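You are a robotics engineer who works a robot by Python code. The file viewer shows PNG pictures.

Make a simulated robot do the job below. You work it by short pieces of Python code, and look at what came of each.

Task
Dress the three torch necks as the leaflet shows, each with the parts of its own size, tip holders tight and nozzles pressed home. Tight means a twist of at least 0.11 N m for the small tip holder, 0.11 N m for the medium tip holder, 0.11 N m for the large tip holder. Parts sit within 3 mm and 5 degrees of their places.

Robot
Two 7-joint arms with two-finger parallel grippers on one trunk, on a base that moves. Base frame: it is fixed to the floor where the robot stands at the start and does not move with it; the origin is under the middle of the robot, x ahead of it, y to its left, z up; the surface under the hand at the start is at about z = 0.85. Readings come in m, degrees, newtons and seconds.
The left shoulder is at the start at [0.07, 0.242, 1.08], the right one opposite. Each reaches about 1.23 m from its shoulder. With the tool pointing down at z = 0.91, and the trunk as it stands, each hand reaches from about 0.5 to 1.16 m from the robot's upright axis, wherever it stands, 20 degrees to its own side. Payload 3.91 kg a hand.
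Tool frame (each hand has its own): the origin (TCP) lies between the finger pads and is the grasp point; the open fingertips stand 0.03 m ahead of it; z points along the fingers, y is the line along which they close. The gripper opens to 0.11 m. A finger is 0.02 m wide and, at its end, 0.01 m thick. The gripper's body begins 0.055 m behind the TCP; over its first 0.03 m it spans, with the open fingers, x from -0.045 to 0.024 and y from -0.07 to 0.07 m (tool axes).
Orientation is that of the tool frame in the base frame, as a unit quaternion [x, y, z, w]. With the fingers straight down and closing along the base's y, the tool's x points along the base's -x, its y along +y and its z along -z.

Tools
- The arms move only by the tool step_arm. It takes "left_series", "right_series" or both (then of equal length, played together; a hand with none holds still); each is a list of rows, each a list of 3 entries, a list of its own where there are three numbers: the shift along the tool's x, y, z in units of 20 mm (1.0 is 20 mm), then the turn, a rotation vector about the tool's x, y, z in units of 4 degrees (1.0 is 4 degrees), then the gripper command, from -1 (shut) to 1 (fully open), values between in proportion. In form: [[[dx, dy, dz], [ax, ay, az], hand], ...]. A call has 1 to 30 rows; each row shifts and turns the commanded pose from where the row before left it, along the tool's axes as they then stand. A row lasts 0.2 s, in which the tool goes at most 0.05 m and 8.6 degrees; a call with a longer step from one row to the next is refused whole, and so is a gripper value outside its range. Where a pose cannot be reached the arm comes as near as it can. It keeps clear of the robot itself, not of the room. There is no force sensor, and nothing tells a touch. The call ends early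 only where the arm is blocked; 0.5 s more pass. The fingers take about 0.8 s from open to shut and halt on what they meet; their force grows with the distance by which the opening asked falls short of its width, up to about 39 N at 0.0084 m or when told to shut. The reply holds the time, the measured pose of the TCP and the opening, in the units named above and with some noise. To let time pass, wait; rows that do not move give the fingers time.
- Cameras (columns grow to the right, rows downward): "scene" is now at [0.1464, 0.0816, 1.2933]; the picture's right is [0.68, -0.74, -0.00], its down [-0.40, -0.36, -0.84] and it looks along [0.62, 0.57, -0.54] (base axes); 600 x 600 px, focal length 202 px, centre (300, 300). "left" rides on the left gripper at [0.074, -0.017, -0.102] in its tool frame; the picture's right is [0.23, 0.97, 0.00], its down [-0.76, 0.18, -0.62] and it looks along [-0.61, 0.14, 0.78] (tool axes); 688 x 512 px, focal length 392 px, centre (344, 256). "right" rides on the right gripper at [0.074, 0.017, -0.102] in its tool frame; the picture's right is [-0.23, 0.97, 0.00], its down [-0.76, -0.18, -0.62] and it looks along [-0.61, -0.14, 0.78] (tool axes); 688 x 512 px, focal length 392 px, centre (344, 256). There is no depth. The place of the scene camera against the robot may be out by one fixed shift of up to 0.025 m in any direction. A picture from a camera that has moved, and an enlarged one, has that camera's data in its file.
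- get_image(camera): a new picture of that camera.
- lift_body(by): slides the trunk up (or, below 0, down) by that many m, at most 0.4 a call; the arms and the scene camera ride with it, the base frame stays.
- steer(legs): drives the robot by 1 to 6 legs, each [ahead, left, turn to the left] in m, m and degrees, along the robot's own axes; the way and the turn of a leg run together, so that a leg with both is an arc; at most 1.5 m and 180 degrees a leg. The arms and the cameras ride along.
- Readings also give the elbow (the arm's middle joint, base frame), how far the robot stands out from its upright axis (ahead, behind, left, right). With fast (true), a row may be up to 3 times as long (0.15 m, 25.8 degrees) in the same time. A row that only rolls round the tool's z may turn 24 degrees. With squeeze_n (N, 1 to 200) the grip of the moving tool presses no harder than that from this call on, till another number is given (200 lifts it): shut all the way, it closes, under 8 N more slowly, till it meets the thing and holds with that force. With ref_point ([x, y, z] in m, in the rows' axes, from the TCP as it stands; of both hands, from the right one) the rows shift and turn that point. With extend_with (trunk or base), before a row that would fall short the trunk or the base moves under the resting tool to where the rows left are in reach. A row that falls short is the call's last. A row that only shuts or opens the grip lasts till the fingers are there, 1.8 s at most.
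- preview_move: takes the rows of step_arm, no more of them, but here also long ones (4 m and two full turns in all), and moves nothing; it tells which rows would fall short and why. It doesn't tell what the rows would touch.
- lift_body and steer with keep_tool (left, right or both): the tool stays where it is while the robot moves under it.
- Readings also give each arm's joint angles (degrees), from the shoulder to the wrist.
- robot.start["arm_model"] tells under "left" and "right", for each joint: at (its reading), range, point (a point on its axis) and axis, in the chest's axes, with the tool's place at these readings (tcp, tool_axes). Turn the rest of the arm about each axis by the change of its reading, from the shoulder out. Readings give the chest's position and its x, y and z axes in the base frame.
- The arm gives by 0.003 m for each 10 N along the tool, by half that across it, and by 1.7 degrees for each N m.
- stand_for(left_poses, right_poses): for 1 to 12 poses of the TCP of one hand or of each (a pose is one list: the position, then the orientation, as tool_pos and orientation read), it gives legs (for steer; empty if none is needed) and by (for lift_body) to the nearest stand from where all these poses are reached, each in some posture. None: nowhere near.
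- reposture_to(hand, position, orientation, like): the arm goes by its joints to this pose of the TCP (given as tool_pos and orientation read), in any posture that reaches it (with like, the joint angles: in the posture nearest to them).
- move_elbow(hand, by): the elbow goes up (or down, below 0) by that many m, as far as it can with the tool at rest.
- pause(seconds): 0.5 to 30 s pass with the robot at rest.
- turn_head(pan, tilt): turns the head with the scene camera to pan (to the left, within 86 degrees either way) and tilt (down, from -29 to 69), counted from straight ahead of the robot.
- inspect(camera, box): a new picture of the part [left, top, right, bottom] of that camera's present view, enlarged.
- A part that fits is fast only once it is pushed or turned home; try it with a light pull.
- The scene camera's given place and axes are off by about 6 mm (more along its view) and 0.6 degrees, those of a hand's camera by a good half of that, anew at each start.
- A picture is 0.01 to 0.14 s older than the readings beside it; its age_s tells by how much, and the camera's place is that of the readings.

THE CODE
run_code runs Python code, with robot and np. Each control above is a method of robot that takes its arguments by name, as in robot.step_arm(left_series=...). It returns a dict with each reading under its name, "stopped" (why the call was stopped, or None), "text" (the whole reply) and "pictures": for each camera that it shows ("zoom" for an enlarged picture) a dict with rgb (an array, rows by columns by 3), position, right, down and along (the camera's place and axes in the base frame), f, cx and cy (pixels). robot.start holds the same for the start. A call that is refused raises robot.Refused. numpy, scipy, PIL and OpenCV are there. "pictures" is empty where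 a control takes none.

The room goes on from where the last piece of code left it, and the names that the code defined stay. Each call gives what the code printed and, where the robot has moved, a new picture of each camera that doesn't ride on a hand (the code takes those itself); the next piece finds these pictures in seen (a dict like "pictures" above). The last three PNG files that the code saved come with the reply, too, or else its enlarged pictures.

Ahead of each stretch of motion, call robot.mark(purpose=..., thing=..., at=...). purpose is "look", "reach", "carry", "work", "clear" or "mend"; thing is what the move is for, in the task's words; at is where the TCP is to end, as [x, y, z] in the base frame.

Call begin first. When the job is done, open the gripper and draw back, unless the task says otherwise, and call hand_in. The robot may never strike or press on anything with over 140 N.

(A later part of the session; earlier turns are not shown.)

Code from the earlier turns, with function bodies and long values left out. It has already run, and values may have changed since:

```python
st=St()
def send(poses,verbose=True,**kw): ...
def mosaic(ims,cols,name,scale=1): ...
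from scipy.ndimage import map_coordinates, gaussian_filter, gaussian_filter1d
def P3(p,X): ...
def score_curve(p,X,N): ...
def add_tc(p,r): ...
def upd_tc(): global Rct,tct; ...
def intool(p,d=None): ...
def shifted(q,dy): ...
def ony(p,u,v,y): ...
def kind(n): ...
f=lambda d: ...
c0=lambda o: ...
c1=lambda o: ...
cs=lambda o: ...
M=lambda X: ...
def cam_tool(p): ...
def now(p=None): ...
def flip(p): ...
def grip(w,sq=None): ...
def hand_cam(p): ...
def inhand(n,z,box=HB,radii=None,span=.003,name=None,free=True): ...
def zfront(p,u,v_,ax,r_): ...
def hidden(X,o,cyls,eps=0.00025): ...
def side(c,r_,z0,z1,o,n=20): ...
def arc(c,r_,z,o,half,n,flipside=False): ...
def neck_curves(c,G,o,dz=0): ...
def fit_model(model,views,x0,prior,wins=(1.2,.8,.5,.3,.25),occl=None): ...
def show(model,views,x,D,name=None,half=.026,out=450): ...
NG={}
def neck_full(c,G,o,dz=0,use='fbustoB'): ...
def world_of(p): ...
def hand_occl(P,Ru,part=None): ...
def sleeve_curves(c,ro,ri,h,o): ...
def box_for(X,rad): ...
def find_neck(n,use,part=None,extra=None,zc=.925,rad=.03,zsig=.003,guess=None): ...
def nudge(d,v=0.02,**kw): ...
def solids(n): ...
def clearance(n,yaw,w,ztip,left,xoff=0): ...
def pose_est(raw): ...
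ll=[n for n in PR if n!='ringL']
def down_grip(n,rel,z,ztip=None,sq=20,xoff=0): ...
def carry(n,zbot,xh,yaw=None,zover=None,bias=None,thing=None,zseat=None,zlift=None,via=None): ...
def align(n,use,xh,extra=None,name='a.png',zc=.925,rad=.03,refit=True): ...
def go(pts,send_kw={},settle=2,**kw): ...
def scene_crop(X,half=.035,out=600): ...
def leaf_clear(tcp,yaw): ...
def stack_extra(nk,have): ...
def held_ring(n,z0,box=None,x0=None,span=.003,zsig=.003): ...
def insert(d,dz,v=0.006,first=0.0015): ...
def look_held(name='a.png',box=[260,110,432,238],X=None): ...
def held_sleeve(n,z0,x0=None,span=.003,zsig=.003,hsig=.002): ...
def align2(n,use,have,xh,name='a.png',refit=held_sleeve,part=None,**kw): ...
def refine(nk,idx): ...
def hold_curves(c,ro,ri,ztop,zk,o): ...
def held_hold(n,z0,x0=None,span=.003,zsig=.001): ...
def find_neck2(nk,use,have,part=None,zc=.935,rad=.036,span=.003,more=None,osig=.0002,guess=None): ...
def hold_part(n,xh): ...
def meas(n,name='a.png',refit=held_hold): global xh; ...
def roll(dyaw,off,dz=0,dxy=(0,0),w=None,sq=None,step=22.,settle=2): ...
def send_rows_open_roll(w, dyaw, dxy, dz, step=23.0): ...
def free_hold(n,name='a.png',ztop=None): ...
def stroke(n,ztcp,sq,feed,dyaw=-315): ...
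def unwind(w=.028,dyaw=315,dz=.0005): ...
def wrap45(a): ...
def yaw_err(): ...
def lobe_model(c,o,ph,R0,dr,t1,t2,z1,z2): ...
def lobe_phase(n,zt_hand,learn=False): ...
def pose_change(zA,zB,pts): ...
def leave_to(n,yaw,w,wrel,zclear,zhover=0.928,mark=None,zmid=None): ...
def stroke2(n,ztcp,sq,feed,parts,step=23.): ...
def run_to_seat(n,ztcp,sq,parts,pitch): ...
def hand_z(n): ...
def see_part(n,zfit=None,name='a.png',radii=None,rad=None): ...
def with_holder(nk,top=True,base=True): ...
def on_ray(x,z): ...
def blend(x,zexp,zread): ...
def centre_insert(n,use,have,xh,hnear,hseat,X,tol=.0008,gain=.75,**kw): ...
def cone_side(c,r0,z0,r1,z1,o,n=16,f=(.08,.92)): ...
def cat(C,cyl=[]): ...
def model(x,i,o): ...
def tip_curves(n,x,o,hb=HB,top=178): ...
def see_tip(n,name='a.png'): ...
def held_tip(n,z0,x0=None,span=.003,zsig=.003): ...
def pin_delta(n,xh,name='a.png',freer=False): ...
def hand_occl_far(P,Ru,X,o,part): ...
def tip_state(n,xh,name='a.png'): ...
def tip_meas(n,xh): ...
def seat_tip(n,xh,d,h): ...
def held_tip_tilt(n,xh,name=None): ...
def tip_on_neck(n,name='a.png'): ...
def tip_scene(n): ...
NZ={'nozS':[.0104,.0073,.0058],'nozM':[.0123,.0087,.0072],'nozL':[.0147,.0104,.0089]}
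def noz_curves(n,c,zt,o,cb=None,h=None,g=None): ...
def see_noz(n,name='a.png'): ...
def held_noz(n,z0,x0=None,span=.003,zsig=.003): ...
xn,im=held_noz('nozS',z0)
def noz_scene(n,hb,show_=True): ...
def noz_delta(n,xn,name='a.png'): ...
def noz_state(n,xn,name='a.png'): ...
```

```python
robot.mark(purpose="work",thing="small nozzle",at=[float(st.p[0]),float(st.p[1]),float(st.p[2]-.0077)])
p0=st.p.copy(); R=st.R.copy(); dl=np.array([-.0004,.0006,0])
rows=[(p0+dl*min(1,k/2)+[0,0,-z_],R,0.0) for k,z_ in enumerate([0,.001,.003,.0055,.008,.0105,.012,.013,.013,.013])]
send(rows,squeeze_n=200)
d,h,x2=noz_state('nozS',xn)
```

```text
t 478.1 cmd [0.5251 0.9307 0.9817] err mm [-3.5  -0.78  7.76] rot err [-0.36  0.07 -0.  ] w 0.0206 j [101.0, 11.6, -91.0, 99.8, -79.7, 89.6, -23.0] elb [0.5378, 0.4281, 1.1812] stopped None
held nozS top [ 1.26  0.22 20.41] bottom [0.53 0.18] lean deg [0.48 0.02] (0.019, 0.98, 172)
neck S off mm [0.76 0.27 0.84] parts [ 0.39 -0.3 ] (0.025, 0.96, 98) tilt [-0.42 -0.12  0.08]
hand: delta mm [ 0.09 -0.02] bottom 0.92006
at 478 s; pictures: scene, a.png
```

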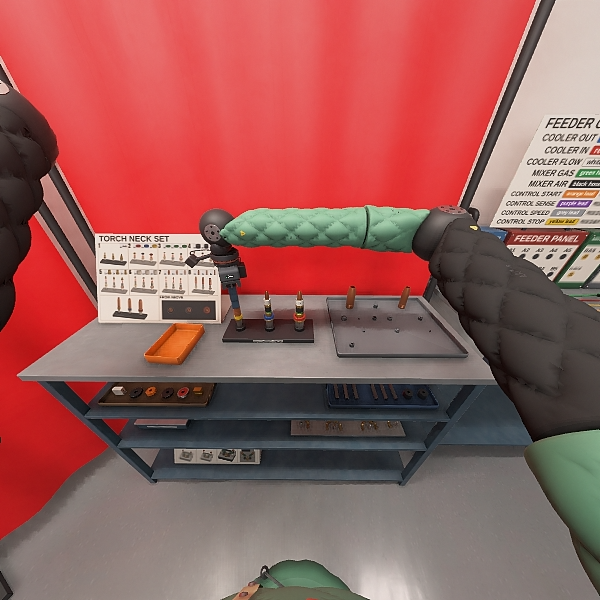

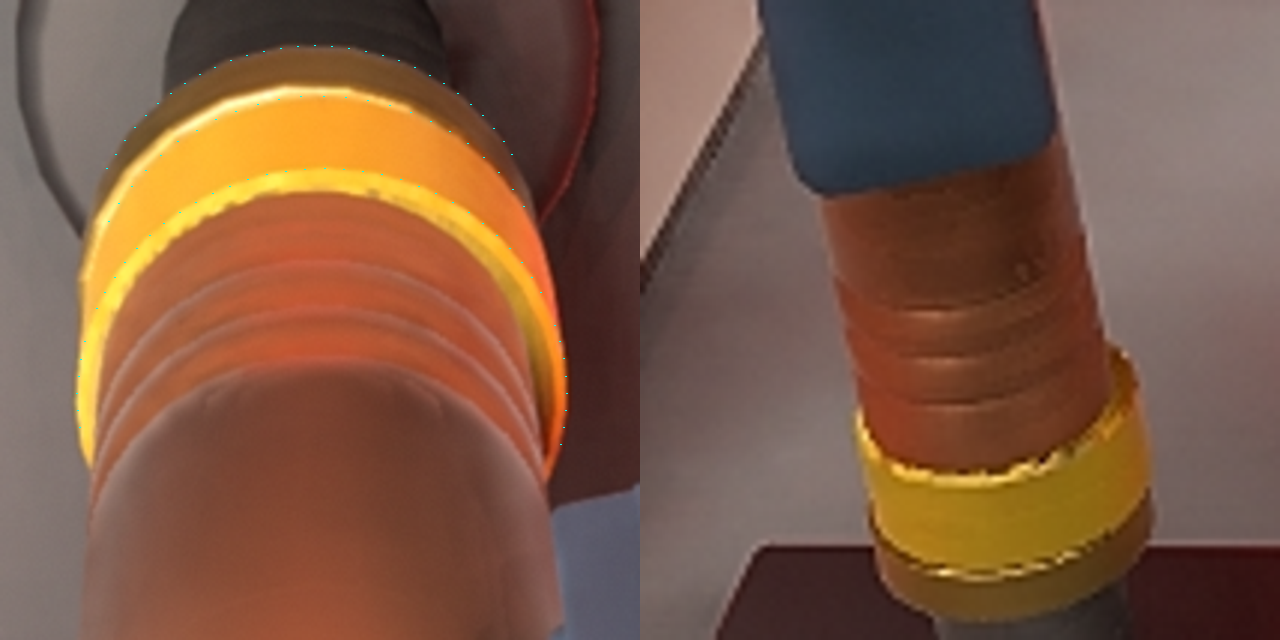

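```python
def profile(nk):
    ps=scene_crop(np.r_[NG[nk][:2],.925])[1]; o=np.array(ps['position']); c=NG[nk][:2]; g=np.asarray(ps['rgb'],float)
    a=np.arctan2(*(o[:2]-c)[::-1])+np.radians(np.linspace(-45,45,25)); zs=np.arange(.900,.945,.0001); r_=NZ['noz'+nk][0]
    X=np.stack([np.c_[np.full(len(zs),c[0]+r_*np.cos(t)),np.full(len(zs),c[1]+r_*np.sin(t)),zs] for t in a]).reshape(-1,3); uv=P3(ps,X)
    pr=np.stack([map_coordinates(g[...,k],[uv[:,1]-.5,uv[:,0]-.5],order=1).reshape(25,-1).mean(0) for k in range(3)],1)
    return zs,gaussian_filter1d(pr,2,axis=0,order=1)
def shift(a,b,z0,z1):
    zs,A=a; B=b[1]; m=np.where((zs>z0)&(zs<z1))[0]; ks=np.arange(-25,26); sc=np.array([(A[m]*B[np.clip(m+k,0,len(zs)-1)]).sum() for k in ks]); i=np.clip(sc.argmax(),1,len(ks)-2)
    return (ks[i]+.5*(sc[i-1]-sc[i+1])/(sc[i-1]-2*sc[i]+sc[i+1]))*.1
def rise(a,b): 
    r_=shift(a,b,.923,.938)-shift(a,b,.903,.914); print('nozzle moved against the flange by mm',round(r_,2)); return r_
pa=profile('S')
nudge([0,0,-.0035],v=.002,nmin=1)
pb=profile('S'); rise(pa,pb)
d,h,x2=noz_state('nozS',xn)
```

```text
t 479.0 cmd [0.5251 0.9307 0.9782] err mm [-3.6  -0.88 11.16] rot err [-0.26  0.02 -0.  ] w 0.0206 j [100.9, 11.7, -91.0, 99.9, -79.7, 89.5, -23.0] elb [0.5378, 0.4281, 1.1812] stopped None
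nozzle moved against the flange by mm -0.08
held nozS top [ 1.2   0.22 20.48] bottom [0.61 0.2 ] lean deg [0.39 0.02] (0.021, 0.99, 173)
neck S off mm [0.76 0.27 0.86] parts [ 0.38 -0.29] (0.028, 0.97, 98) tilt [-0.29 -0.14 -0.01]
hand: delta mm [ 0.09 -0.03] bottom 0.92005
at 479 s; pictures: scene, a.png
```

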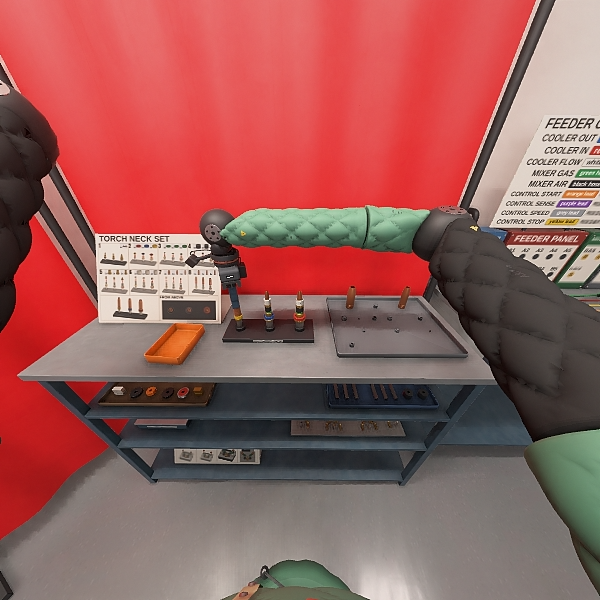

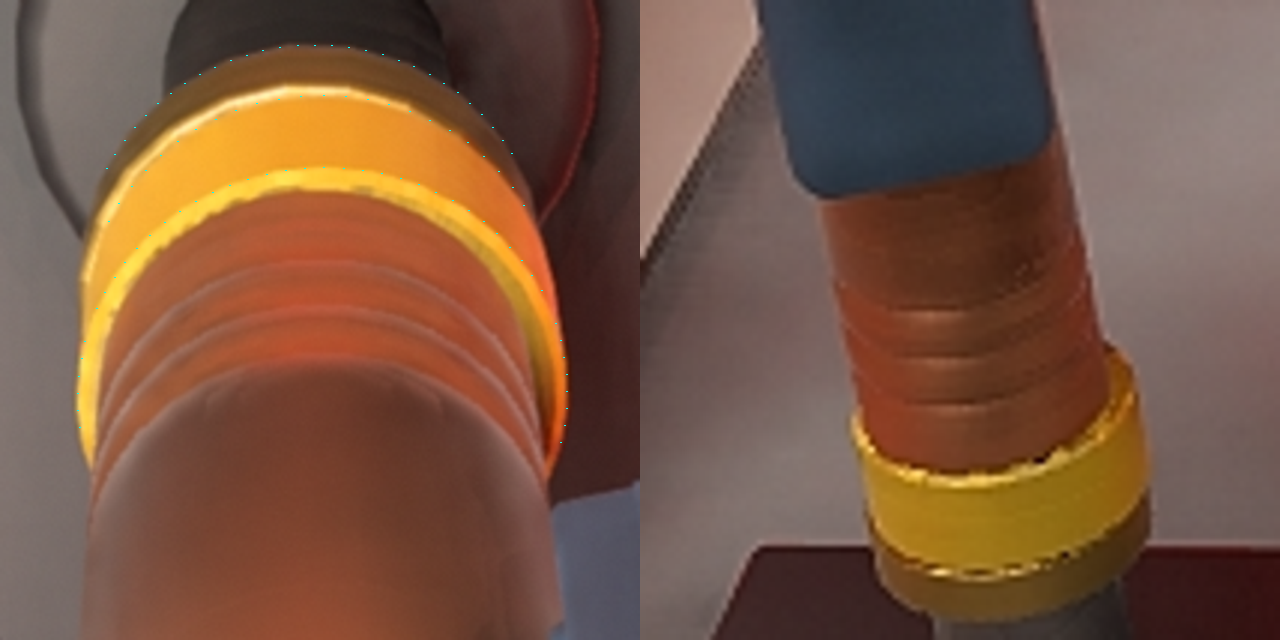

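```python
nudge([0,0,.0115],v=.005)
pc=profile('S'); rise(pb,pc)
d,h,x2=noz_state('nozS',xn)
```

```text
t 480.3 cmd [0.5251 0.9307 0.9897] err mm [-3.3  -0.78 -0.14] rot err [-0.24  0.27 -0.  ] w 0.0206 j [100.9, 11.8, -90.8, 100.1, -79.5, 89.6, -23.0] elb [0.5398, 0.423, 1.1812] stopped None
nozzle moved against the flange by mm 0.28
held nozS top [ 1.19  0.22 20.5 ] bottom [0.59 0.21] lean deg [0.39 0.01] (0.023, 0.98, 173)
neck S off mm [-0.12 -1.14 -0.31] parts [ 0.4  -0.35] (0.026, 0.98, 98) tilt [-0.24  0.15  0.12]
hand: delta mm [0.1  0.03] bottom 0.92005
at 480 s; pictures: scene, a.png
```

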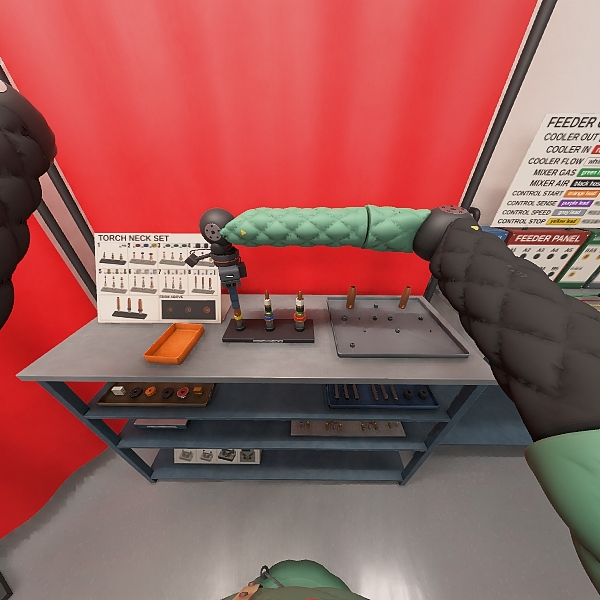

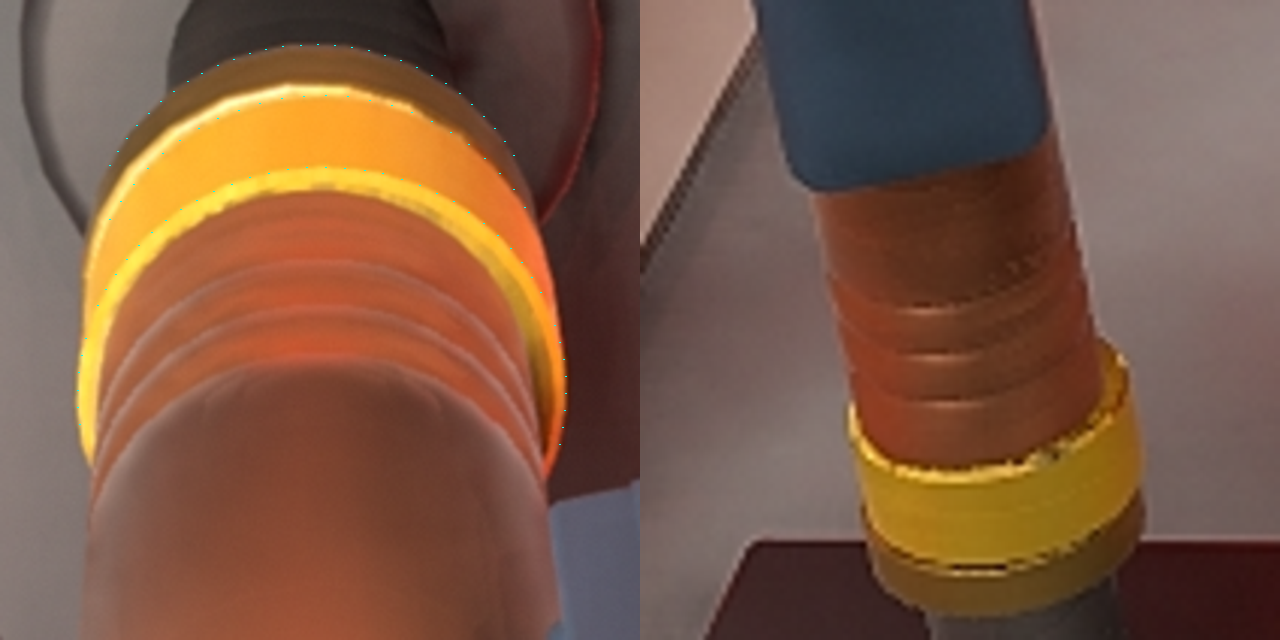

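```python
ll.remove('nozS')
leave_to('nozM',-60,.039,.033,1.045,zhover=.975,zmid=1.035,mark=("small nozzle","medium nozzle"))
rel,z=see_noz('nozM')
mosaic([scene_crop(np.r_[NG['S'][:2],.955],.065,700)[0]],1,'b.png')
```

```text
t 481.4 cmd [0.5251 0.9307 0.9897] err mm [-3.1   0.22  1.46] rot err [-0.17 -0.3   0.1 ] w 0.0327 j [101.2, 11.8, -90.8, 100.1, -79.7, 89.7, -22.9] elb [0.5399, 0.4264, 1.189] stopped None
t 487.1 cmd [0.7498 0.3754 0.9742] err mm [-0.9  -0.83  1.4 ] rot err [0.16 0.04 0.25] w 0.0387 j [98.0, 58.7, -90.7, 97.9, -85.2, 95.1, -71.9] elb [0.3787, 0.0251, 1.1213] stopped None
nozM [0.7507 0.3735] [941.    12.56   8.48   7.03  87.65] (0.039, 1.0, 213) z 0.9756480562732625 0.9756240281366313 rel [ 2.55 -0.06] tilt [ 0.2  -0.01  0.3 ]
at 487 s; pictures: scene, a.png, b.png
```

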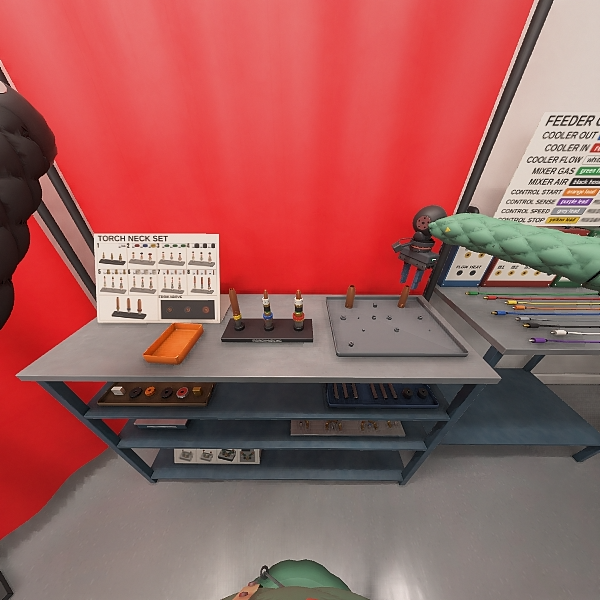

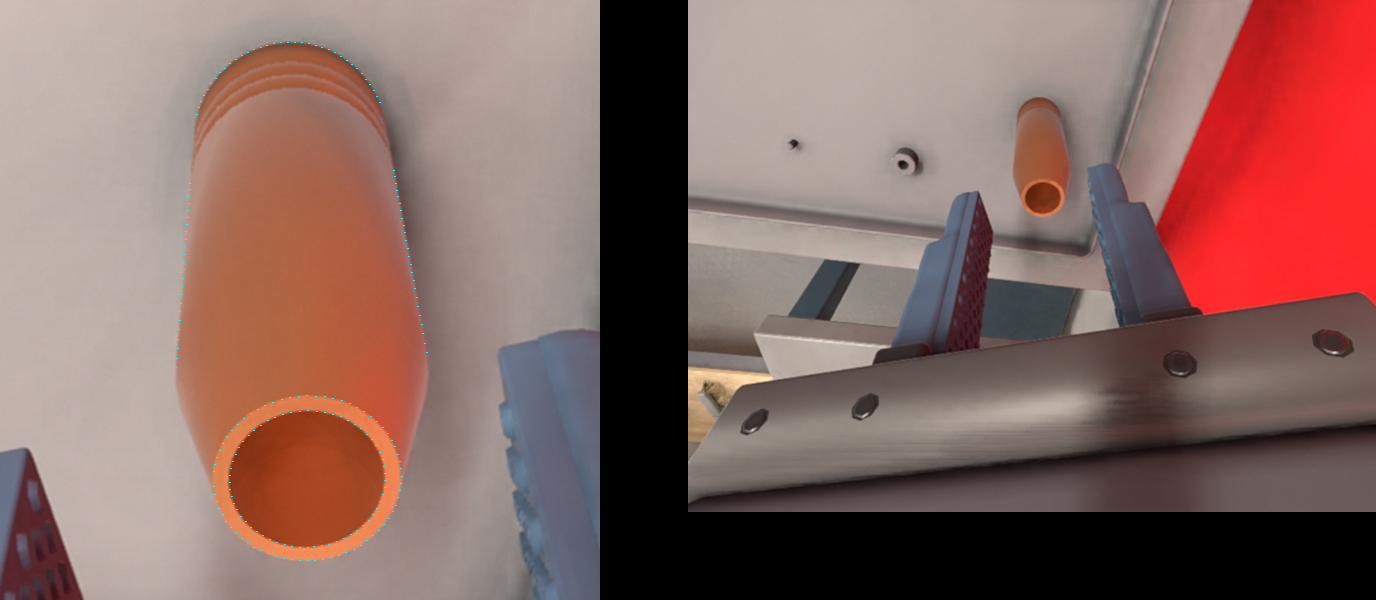

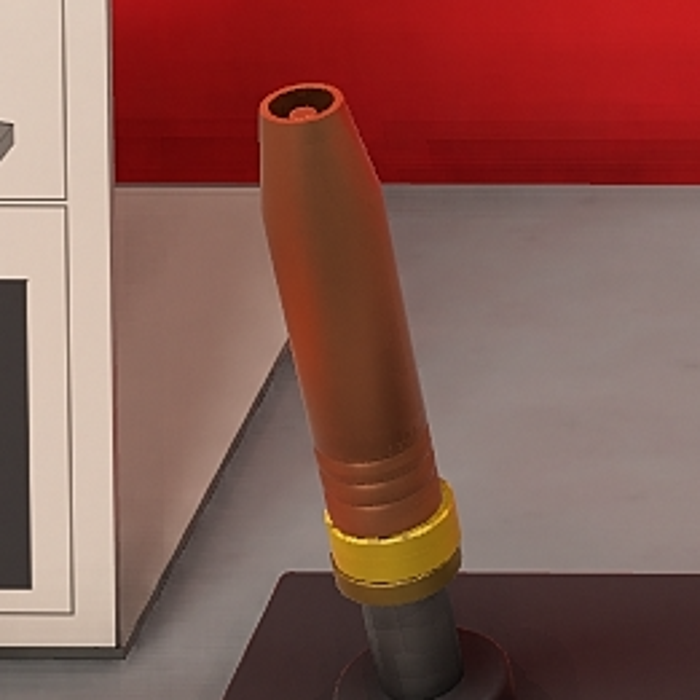

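```python
z0=down_grip('nozM',rel,z,ztip=.892,sq=20); zr=.941-st.last['right_tool_pos'][2]; print(z0,zr)
xn,im=held_noz('nozM',z0); mosaic([im],1,'b.png')
assert .023<st.last['right_gripper_width']<.0265 and abs(xn[0])<.004 and np.linalg.norm(xn[:2]-xn[3:])<.0012
xh=np.array([xn[3]*.5+xn[0]*.5,.00022,xn[2]])
NB_=np.array([-.0022,-.0008,.001])
carry('nozM',0.998,xh,thing="medium nozzle",zseat=.9207,zover=1.005)
d,h,x2=noz_delta('nozM',xn)
```

```text
t 488.8 cmd [0.7523 0.3754 0.9206] err mm [-2.24 -0.48  4.02] rot err [0.16 0.04 0.16] w 0.0387 j [94.4, 58.8, -92.0, 98.1, -87.6, 91.0, -72.0] elb [0.3809, 0.0256, 1.1056] stopped None
t 490.0 cmd [0.7523 0.3754 0.9206] err mm [-2.04 -0.28  1.82] rot err [-0.24  0.27  0.25] w 0.0251 j [94.5, 58.7, -92.1, 98.1, -87.8, 91.3, -71.9] elb [0.3827, 0.0256, 1.1069] stopped None
0.019000000000000017 0.01859999999999995
held nozM top [ 0.24  0.28 19.42] bottom [0.66 0.3 ] lean deg [-0.28 -0.02] (0.015, 0.98, 187)
t 495.8 cmd [0.5379 0.8357 1.0656] err mm [-2.61 -2.36  1.22] rot err [-0.14  0.21  0.25] w 0.0251 j [105.6, 21.6, -87.7, 105.5, -74.2, 93.7, -26.4] elb [0.5235, 0.3315, 1.2221] stopped None
held nozM top [ 0.27  0.27 19.39] bottom [0.65 0.3 ] lean deg [-0.25 -0.02] (0.024, 0.98, 189)
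neck M off mm [ 0.19 -0.99 -0.58] parts [ 0.41  0.02  0.38 -0.18 -0.22  0.29 -0.13  0.33] (0.053, 0.89, 321) tilt [-0.22  0.08  0.13]
hand: delta mm [ 0.75 -0.22] bottom 0.99822
scene: neck left of nozzle mm 0.07 lean left deg -0.46 bottom 0.99726 (0.044, 0.93, 213)
both: delta mm [0.52 0.17]  hand alone along scene-left -0.46
at 496 s; pictures: scene, b.png, a.png
```

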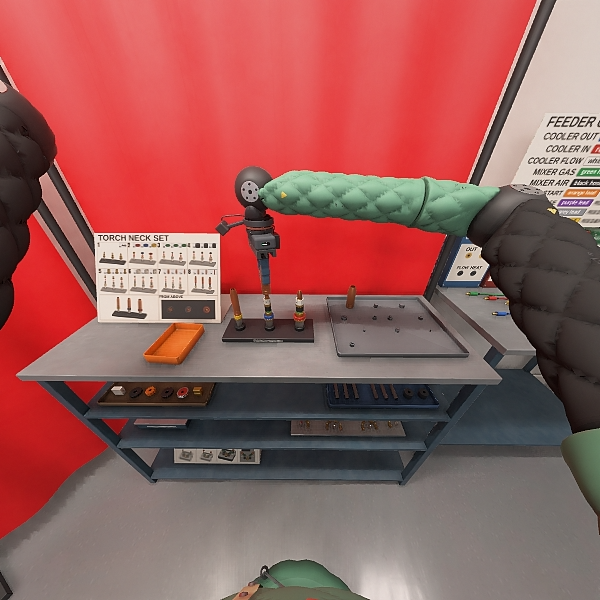

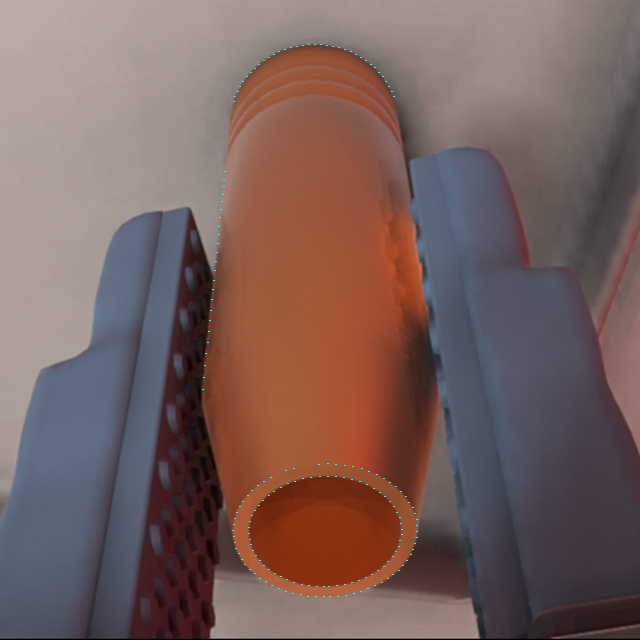

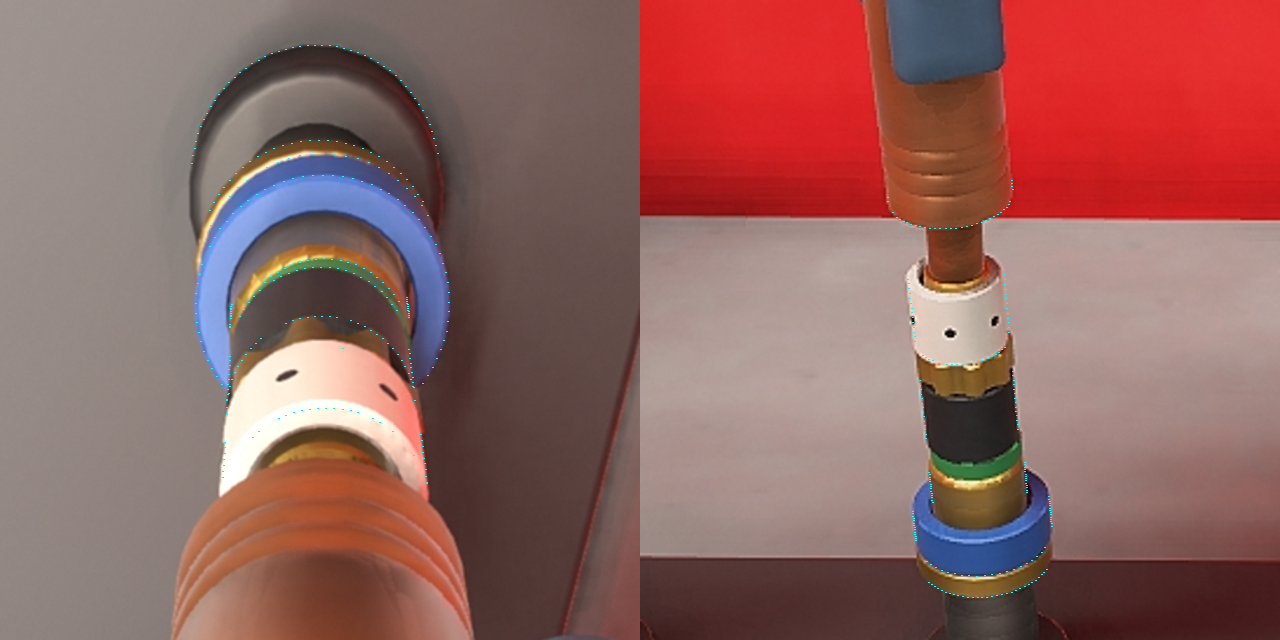

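```python
insert([.0006,.0003],.9822-.9978,first=.003,v=.008)
d,h,x2=noz_delta('nozM',xn)
```

```text
t 497.0 cmd [0.5385 0.836  1.05  ] err mm [-0.91 -0.36  0.02] rot err [-0.24  0.27  0.25] w 0.0251 j [104.7, 21.6, -88.3, 105.8, -75.3, 93.0, -26.3] elb [0.5248, 0.3328, 1.2127] stopped None
held nozM top [ 0.24  0.27 19.42] bottom [0.69 0.3 ] lean deg [-0.29 -0.02] (0.022, 0.98, 188)
neck M off mm [ 0.63 -0.39  0.52] parts [ 0.41  0.02  0.39 -0.17 -0.24  0.26 -0.41  0.91] (0.042, 0.94, 302) tilt [-0.2   0.07  0.24]
hand: delta mm [-0.81  0.11] bottom 0.98243
scene: neck left of nozzle mm 0.05 lean left deg -1.73 bottom 0.98071 (0.046, 0.93, 214)
both: delta mm [-0.67 -0.13]  hand alone along scene-left 0.38
at 497 s; pictures: scene, a.png
```

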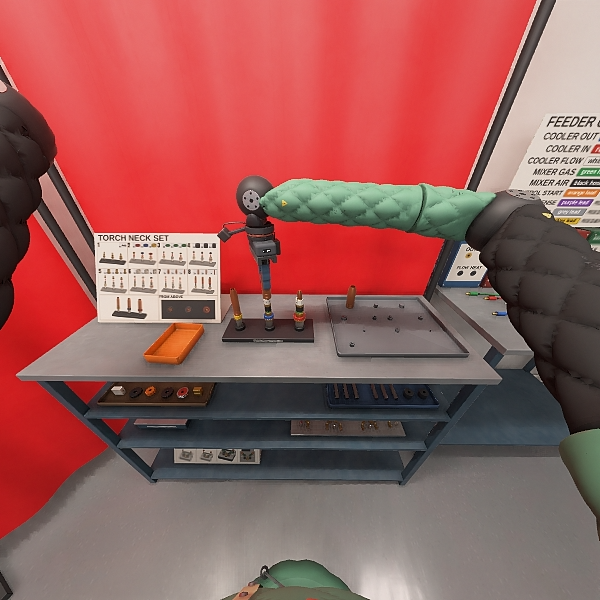

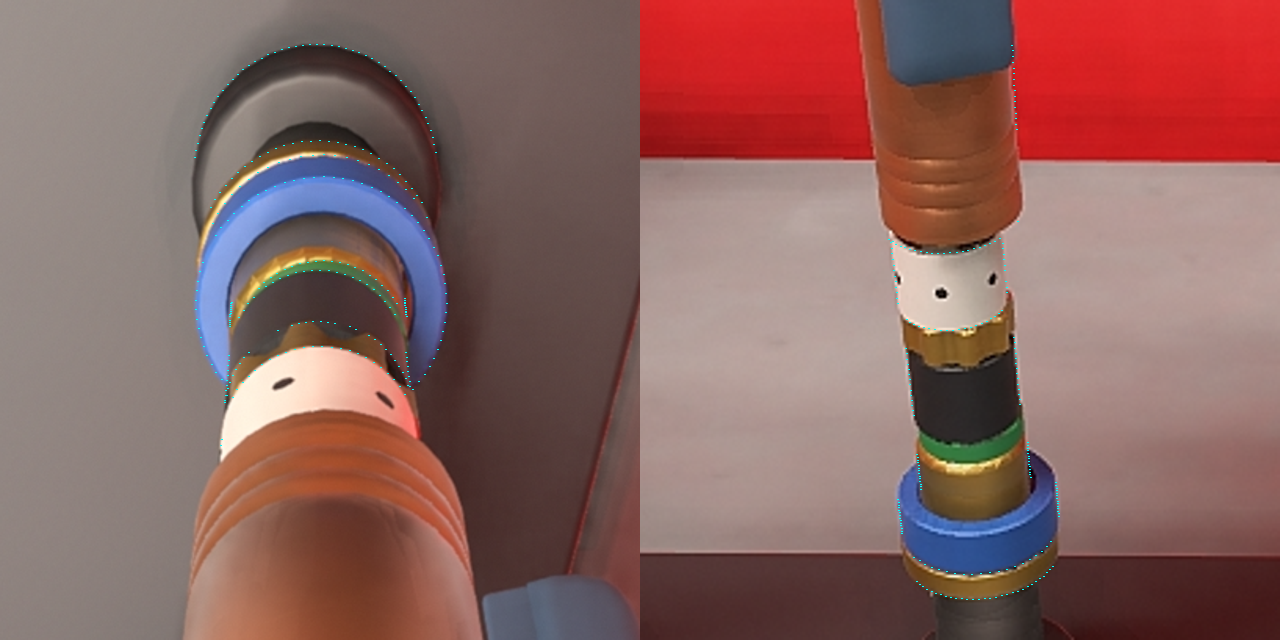

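```python
insert([-.0006,.00035],.9750-.9824,first=.0004,v=.005)
d,h,x2=noz_delta('nozM',xn,name='b.png')
if h<.9775 and abs(x2[2]-xn[2])<.0006 and np.linalg.norm(d)<.0013:
    insert(d*.7,.9305-h,first=.003,v=.008)
    d,h,x2=noz_state('nozM',xn)
```

```text
t 497.9 cmd [0.5379 0.8363 1.0426] err mm [-2.11  0.19  1.62] rot err [-0.24  0.27  0.25] w 0.0251 j [104.2, 21.5, -88.6, 106.1, -75.7, 92.6, -26.1] elb [0.5275, 0.3342, 1.2065] stopped None
held nozM top [ 0.25  0.27 19.41] bottom [0.68 0.3 ] lean deg [-0.28 -0.02] (0.022, 0.98, 188)
neck M off mm [ 0.5  -1.5   0.04] parts [ 0.44 -0.    0.43 -0.19 -0.16  0.25 -0.34  0.86] (0.044, 0.91, 292) tilt [-0.21  0.17  0.25]
hand: delta mm [-0.25 -1.36] bottom 0.97617
scene: neck left of nozzle mm -0.89 lean left deg -0.03 bottom 0.97589 (0.031, 0.96, 208)
both: delta mm [-0.39 -1.13]  hand alone along scene-left -1.2
t 500.6 cmd [0.5376 0.8355 0.9969] err mm [-2.33 -1.52  1.39] rot err [ 0.2  -0.11 -0.  ] w 0.0247 j [102.1, 22.0, -90.9, 107.8, -78.8, 89.6, -25.4] elb [0.5328, 0.3285, 1.1867] stopped None
held nozM top [-0.46  0.33 21.27] bottom [-1.21  1.12] lean deg [ 0.49 -0.51] (0.071, 0.78, 117)
neck M off mm [ 0.58 -1.27  1.45] parts [ 0.37 -0.08] (0.036, 0.97, 100) tilt [ 0.17 -0.13  0.09]
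hand: delta mm [ 0.29 -1.94] bottom 0.92967
at 501 s; pictures: scene, b.png, a.png
```

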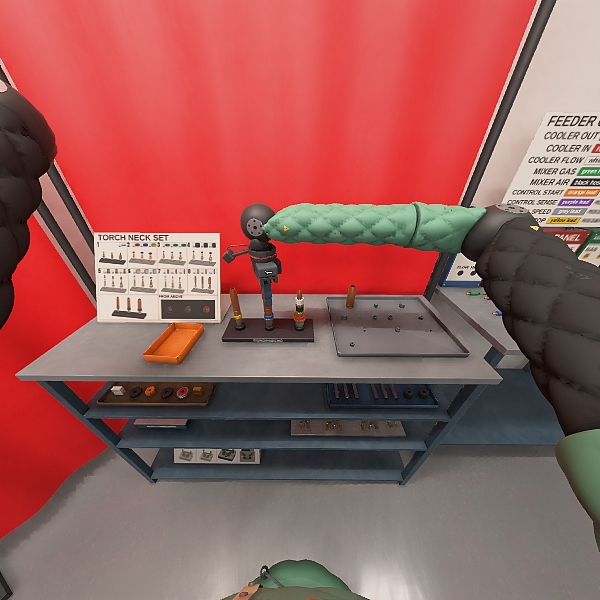

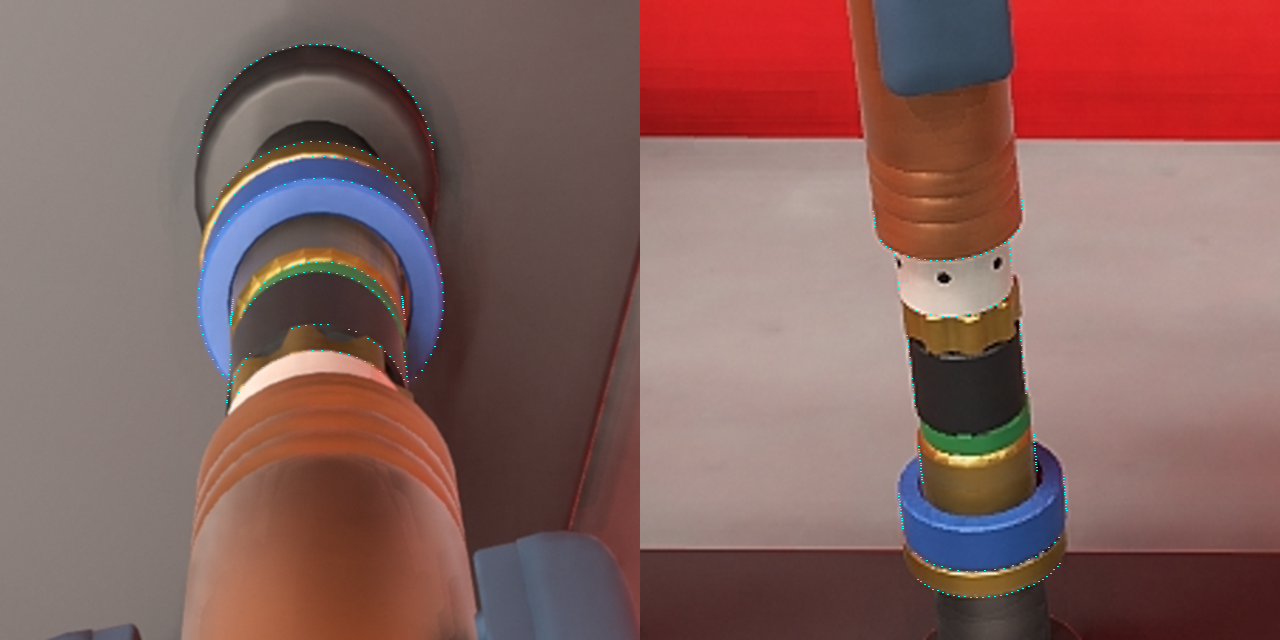

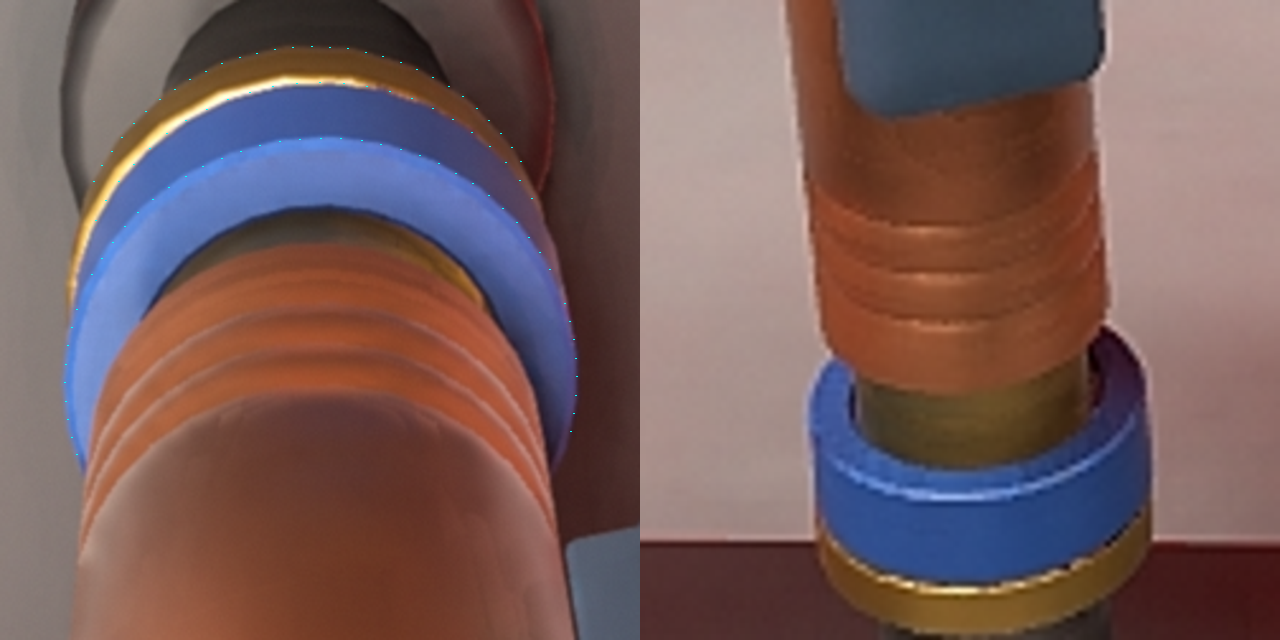

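```python
x3,im=held_noz('nozM',xn[2],zsig=.002,span=.004)
mosaic([im,scene_crop(np.r_[NG['M'][:2],.96],.06,640)[0]],2,'b.png')
d,h,x2=noz_state('nozM',x3)
```

```text
held nozM top [ 0.54  0.22 21.74] bottom [0.35 0.36] lean deg [ 0.12 -0.09] (0.019, 0.99, 172)
held nozM top [ 0.5   0.24 21.78] bottom [0.35 0.35] lean deg [ 0.1  -0.07] (0.018, 0.99, 173)
neck M off mm [ 0.59 -1.25  1.48] parts [ 0.37 -0.09] (0.041, 0.97, 100) tilt [ 0.17 -0.13  0.09]
hand: delta mm [ 0.18 -0.19] bottom 0.93015
at 501 s; pictures: b.png, a.png
```

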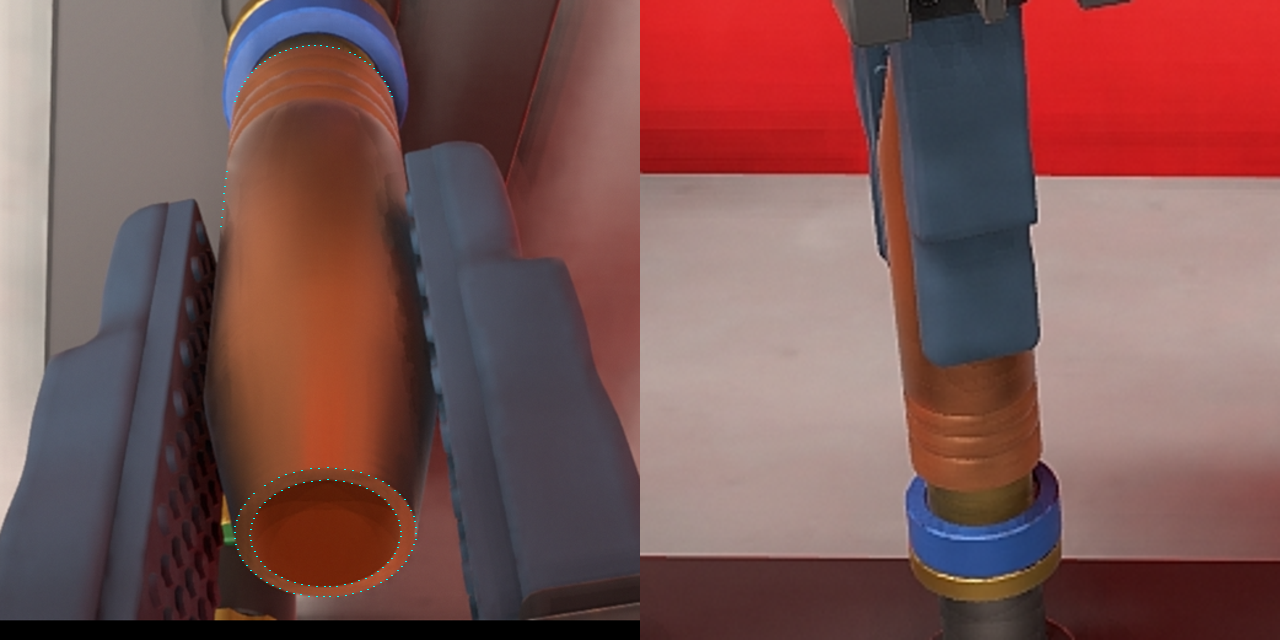

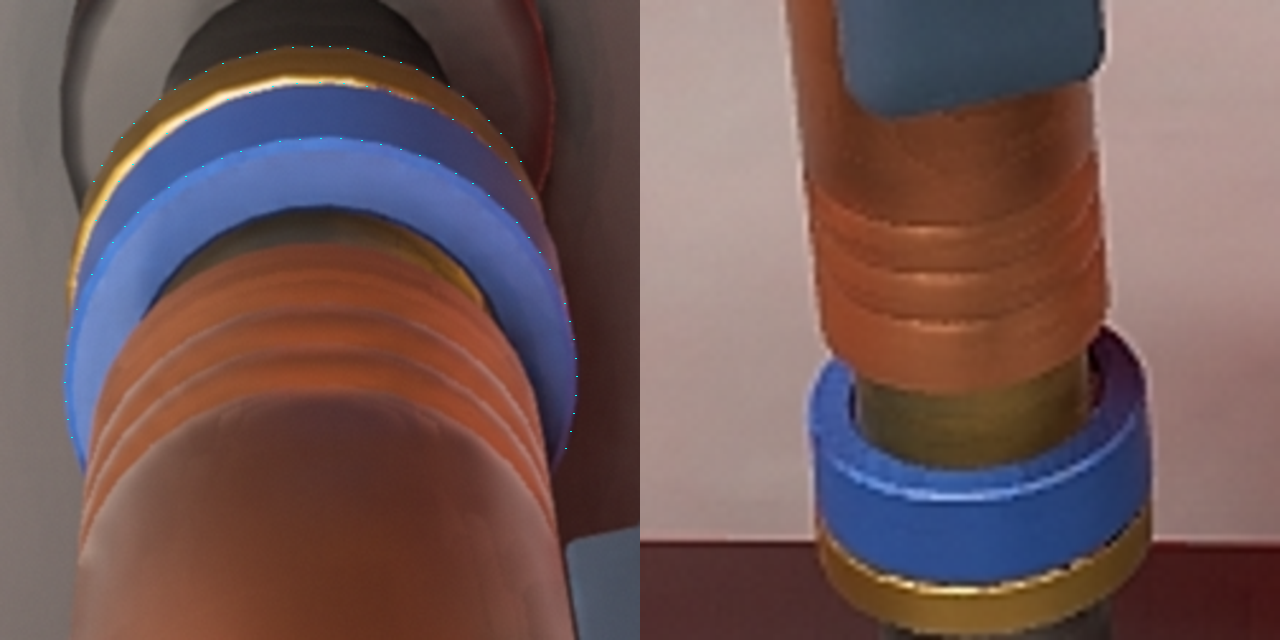

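```python
xn=x2.copy()
def press_home(thing,h,over=.008,dl=np.zeros(3)):
    L=h-.9201+over; p0=st.p.copy(); R=st.R.copy()
    robot.mark(purpose="work",thing=thing,at=[float(p0[0]),float(p0[1]),float(p0[2]-(h-.9201))])
    f=np.array([0,.05,.16,.31,.47,.63,.78,.9,.97,1,1,1])
    send([(p0+dl*min(1,k/2)+[0,0,-L*t],R,0.0) for k,t in enumerate(f)],squeeze_n=200)
press_home("medium nozzle",h)
d,h,x2=noz_state('nozM',xn)
```

```text
t 503.0 cmd [0.5376 0.8355 0.9789] err mm [-2.43 -0.92  8.54] rot err [ 0.2  -0.11 -0.  ] w 0.0246 j [101.4, 21.9, -91.4, 107.8, -79.7, 89.2, -25.3] elb [0.5304, 0.3294, 1.1815] stopped None
held nozM top [ 0.52  0.19 21.75] bottom [0.5  0.36] lean deg [ 0.01 -0.11] (0.017, 0.98, 173)
neck M off mm [ 1.   -0.6   0.58] parts [ 0.39 -0.09] (0.038, 0.97, 99) tilt [ 0.15 -0.22  0.07]
hand: delta mm [ 0.06 -0.15] bottom 0.92057
at 503 s; pictures: scene, a.png
```

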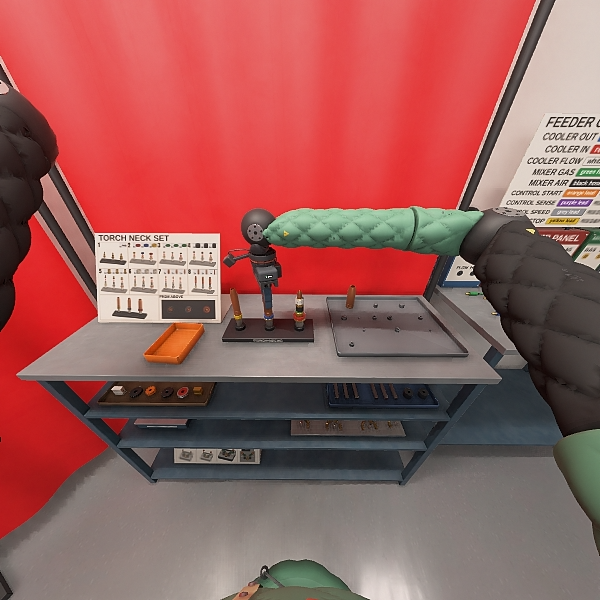

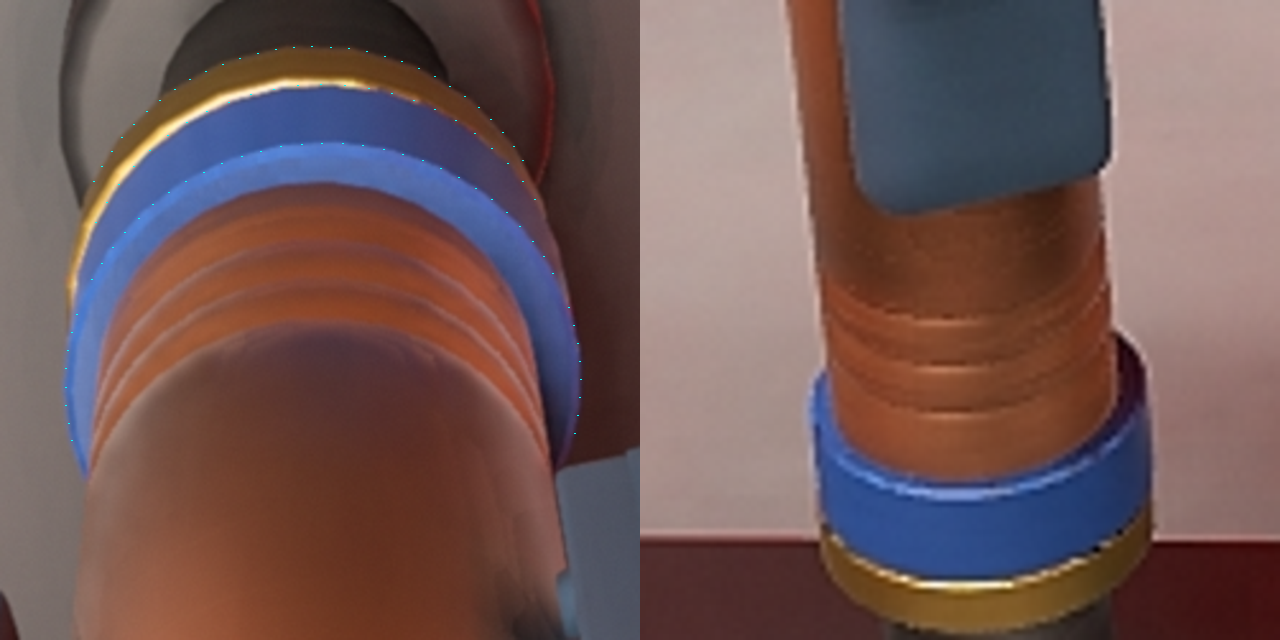

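```python
nudge([0,0,.0096],v=.005)
d,h,x2=noz_state('nozM',xn)
```

```text
t 503.9 cmd [0.5376 0.8355 0.9885] err mm [-2.13 -0.82 -1.06] rot err [ 0.16  0.04 -0.  ] w 0.0246 j [101.4, 21.9, -91.2, 107.9, -79.4, 89.4, -25.3] elb [0.5305, 0.3306, 1.1814] stopped None
held nozM top [ 0.52  0.19 21.75] bottom [0.49 0.35] lean deg [ 0.02 -0.1 ] (0.016, 0.98, 173)
neck M off mm [ 1.28 -0.18  1.01] parts [ 0.38 -0.1 ] (0.037, 1.0, 99) tilt [-0.   -0.02 -0.02]
hand: delta mm [ 0.08 -0.15] bottom 0.92055
at 504 s; pictures: scene, a.png
```

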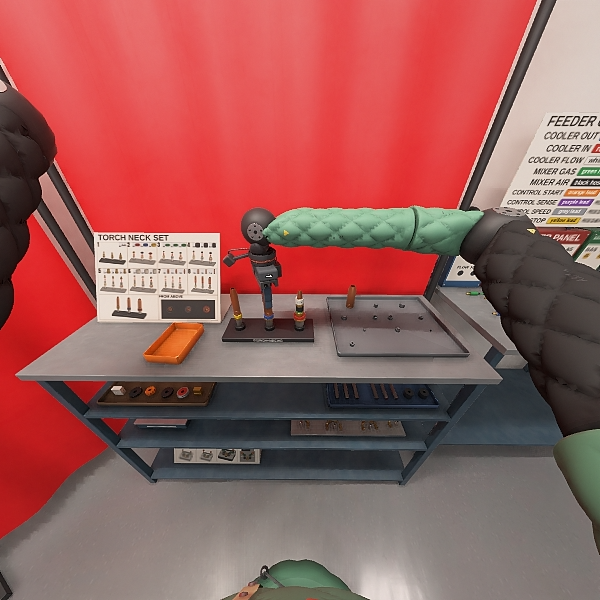

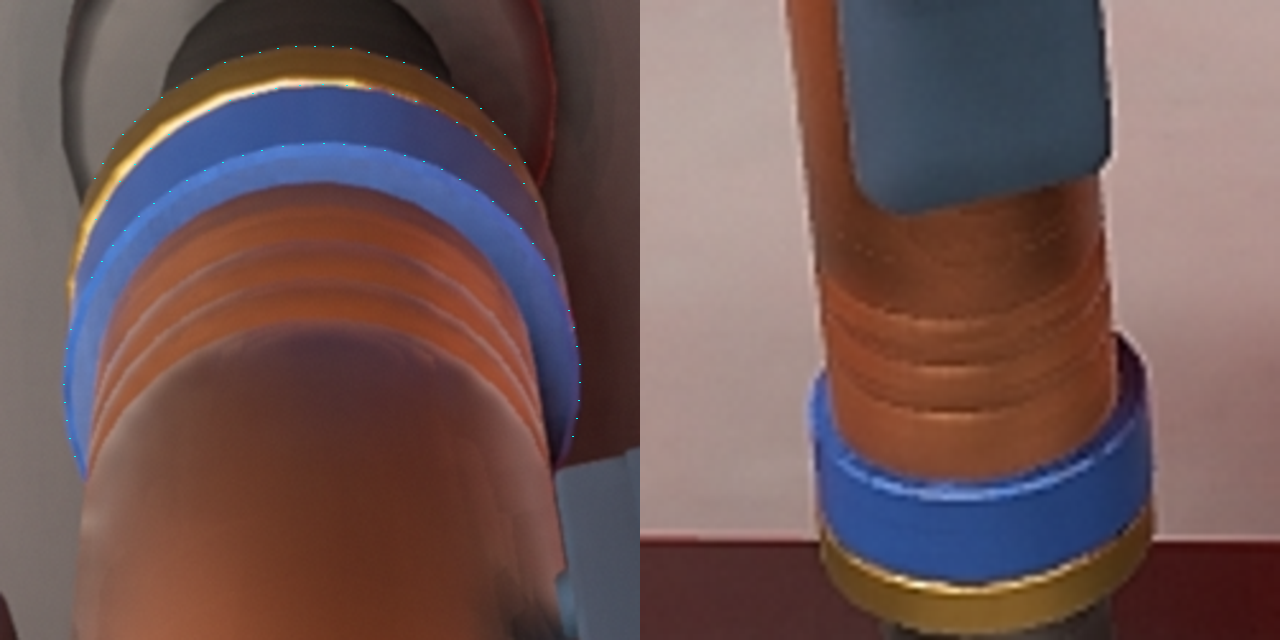

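```python
ll.remove('nozM')
leave_to('nozL',-60,.044,.037,1.047,zhover=.975,zmid=1.06,mark=("medium nozzle","large nozzle"))
rel,z=see_noz('nozL')
mosaic([scene_crop(np.r_[NG['M'][:2],.955],.065,700)[0]],1,'b.png')
```

```text
t 505.0 cmd [0.5376 0.8355 0.9885] err mm [-2.73 -1.42  1.04] rot err [ 0.16  0.04 -0.  ] w 0.0367 j [101.5, 21.9, -91.2, 107.8, -79.3, 89.5, -25.3] elb [0.5292, 0.3304, 1.1795] stopped None
t 508.5 cmd [0.7194 0.5727 0.9742] err mm [-1.46 -1.14  2.2 ] rot err [-0.2   0.11  0.25] w 0.0438 j [98.3, 44.1, -91.4, 100.1, -83.7, 93.2, -55.1] elb [0.4667, 0.1333, 1.1387] stopped None
nozL [0.721  0.5709] [941.    14.9   10.09   8.64  87.38] (0.016, 1.0, 214) z 0.9754899012048847 0.9759449506024424 rel [ 2.54 -0.52] tilt [-0.27  0.14  0.13]
at 509 s; pictures: scene, a.png, b.png
```

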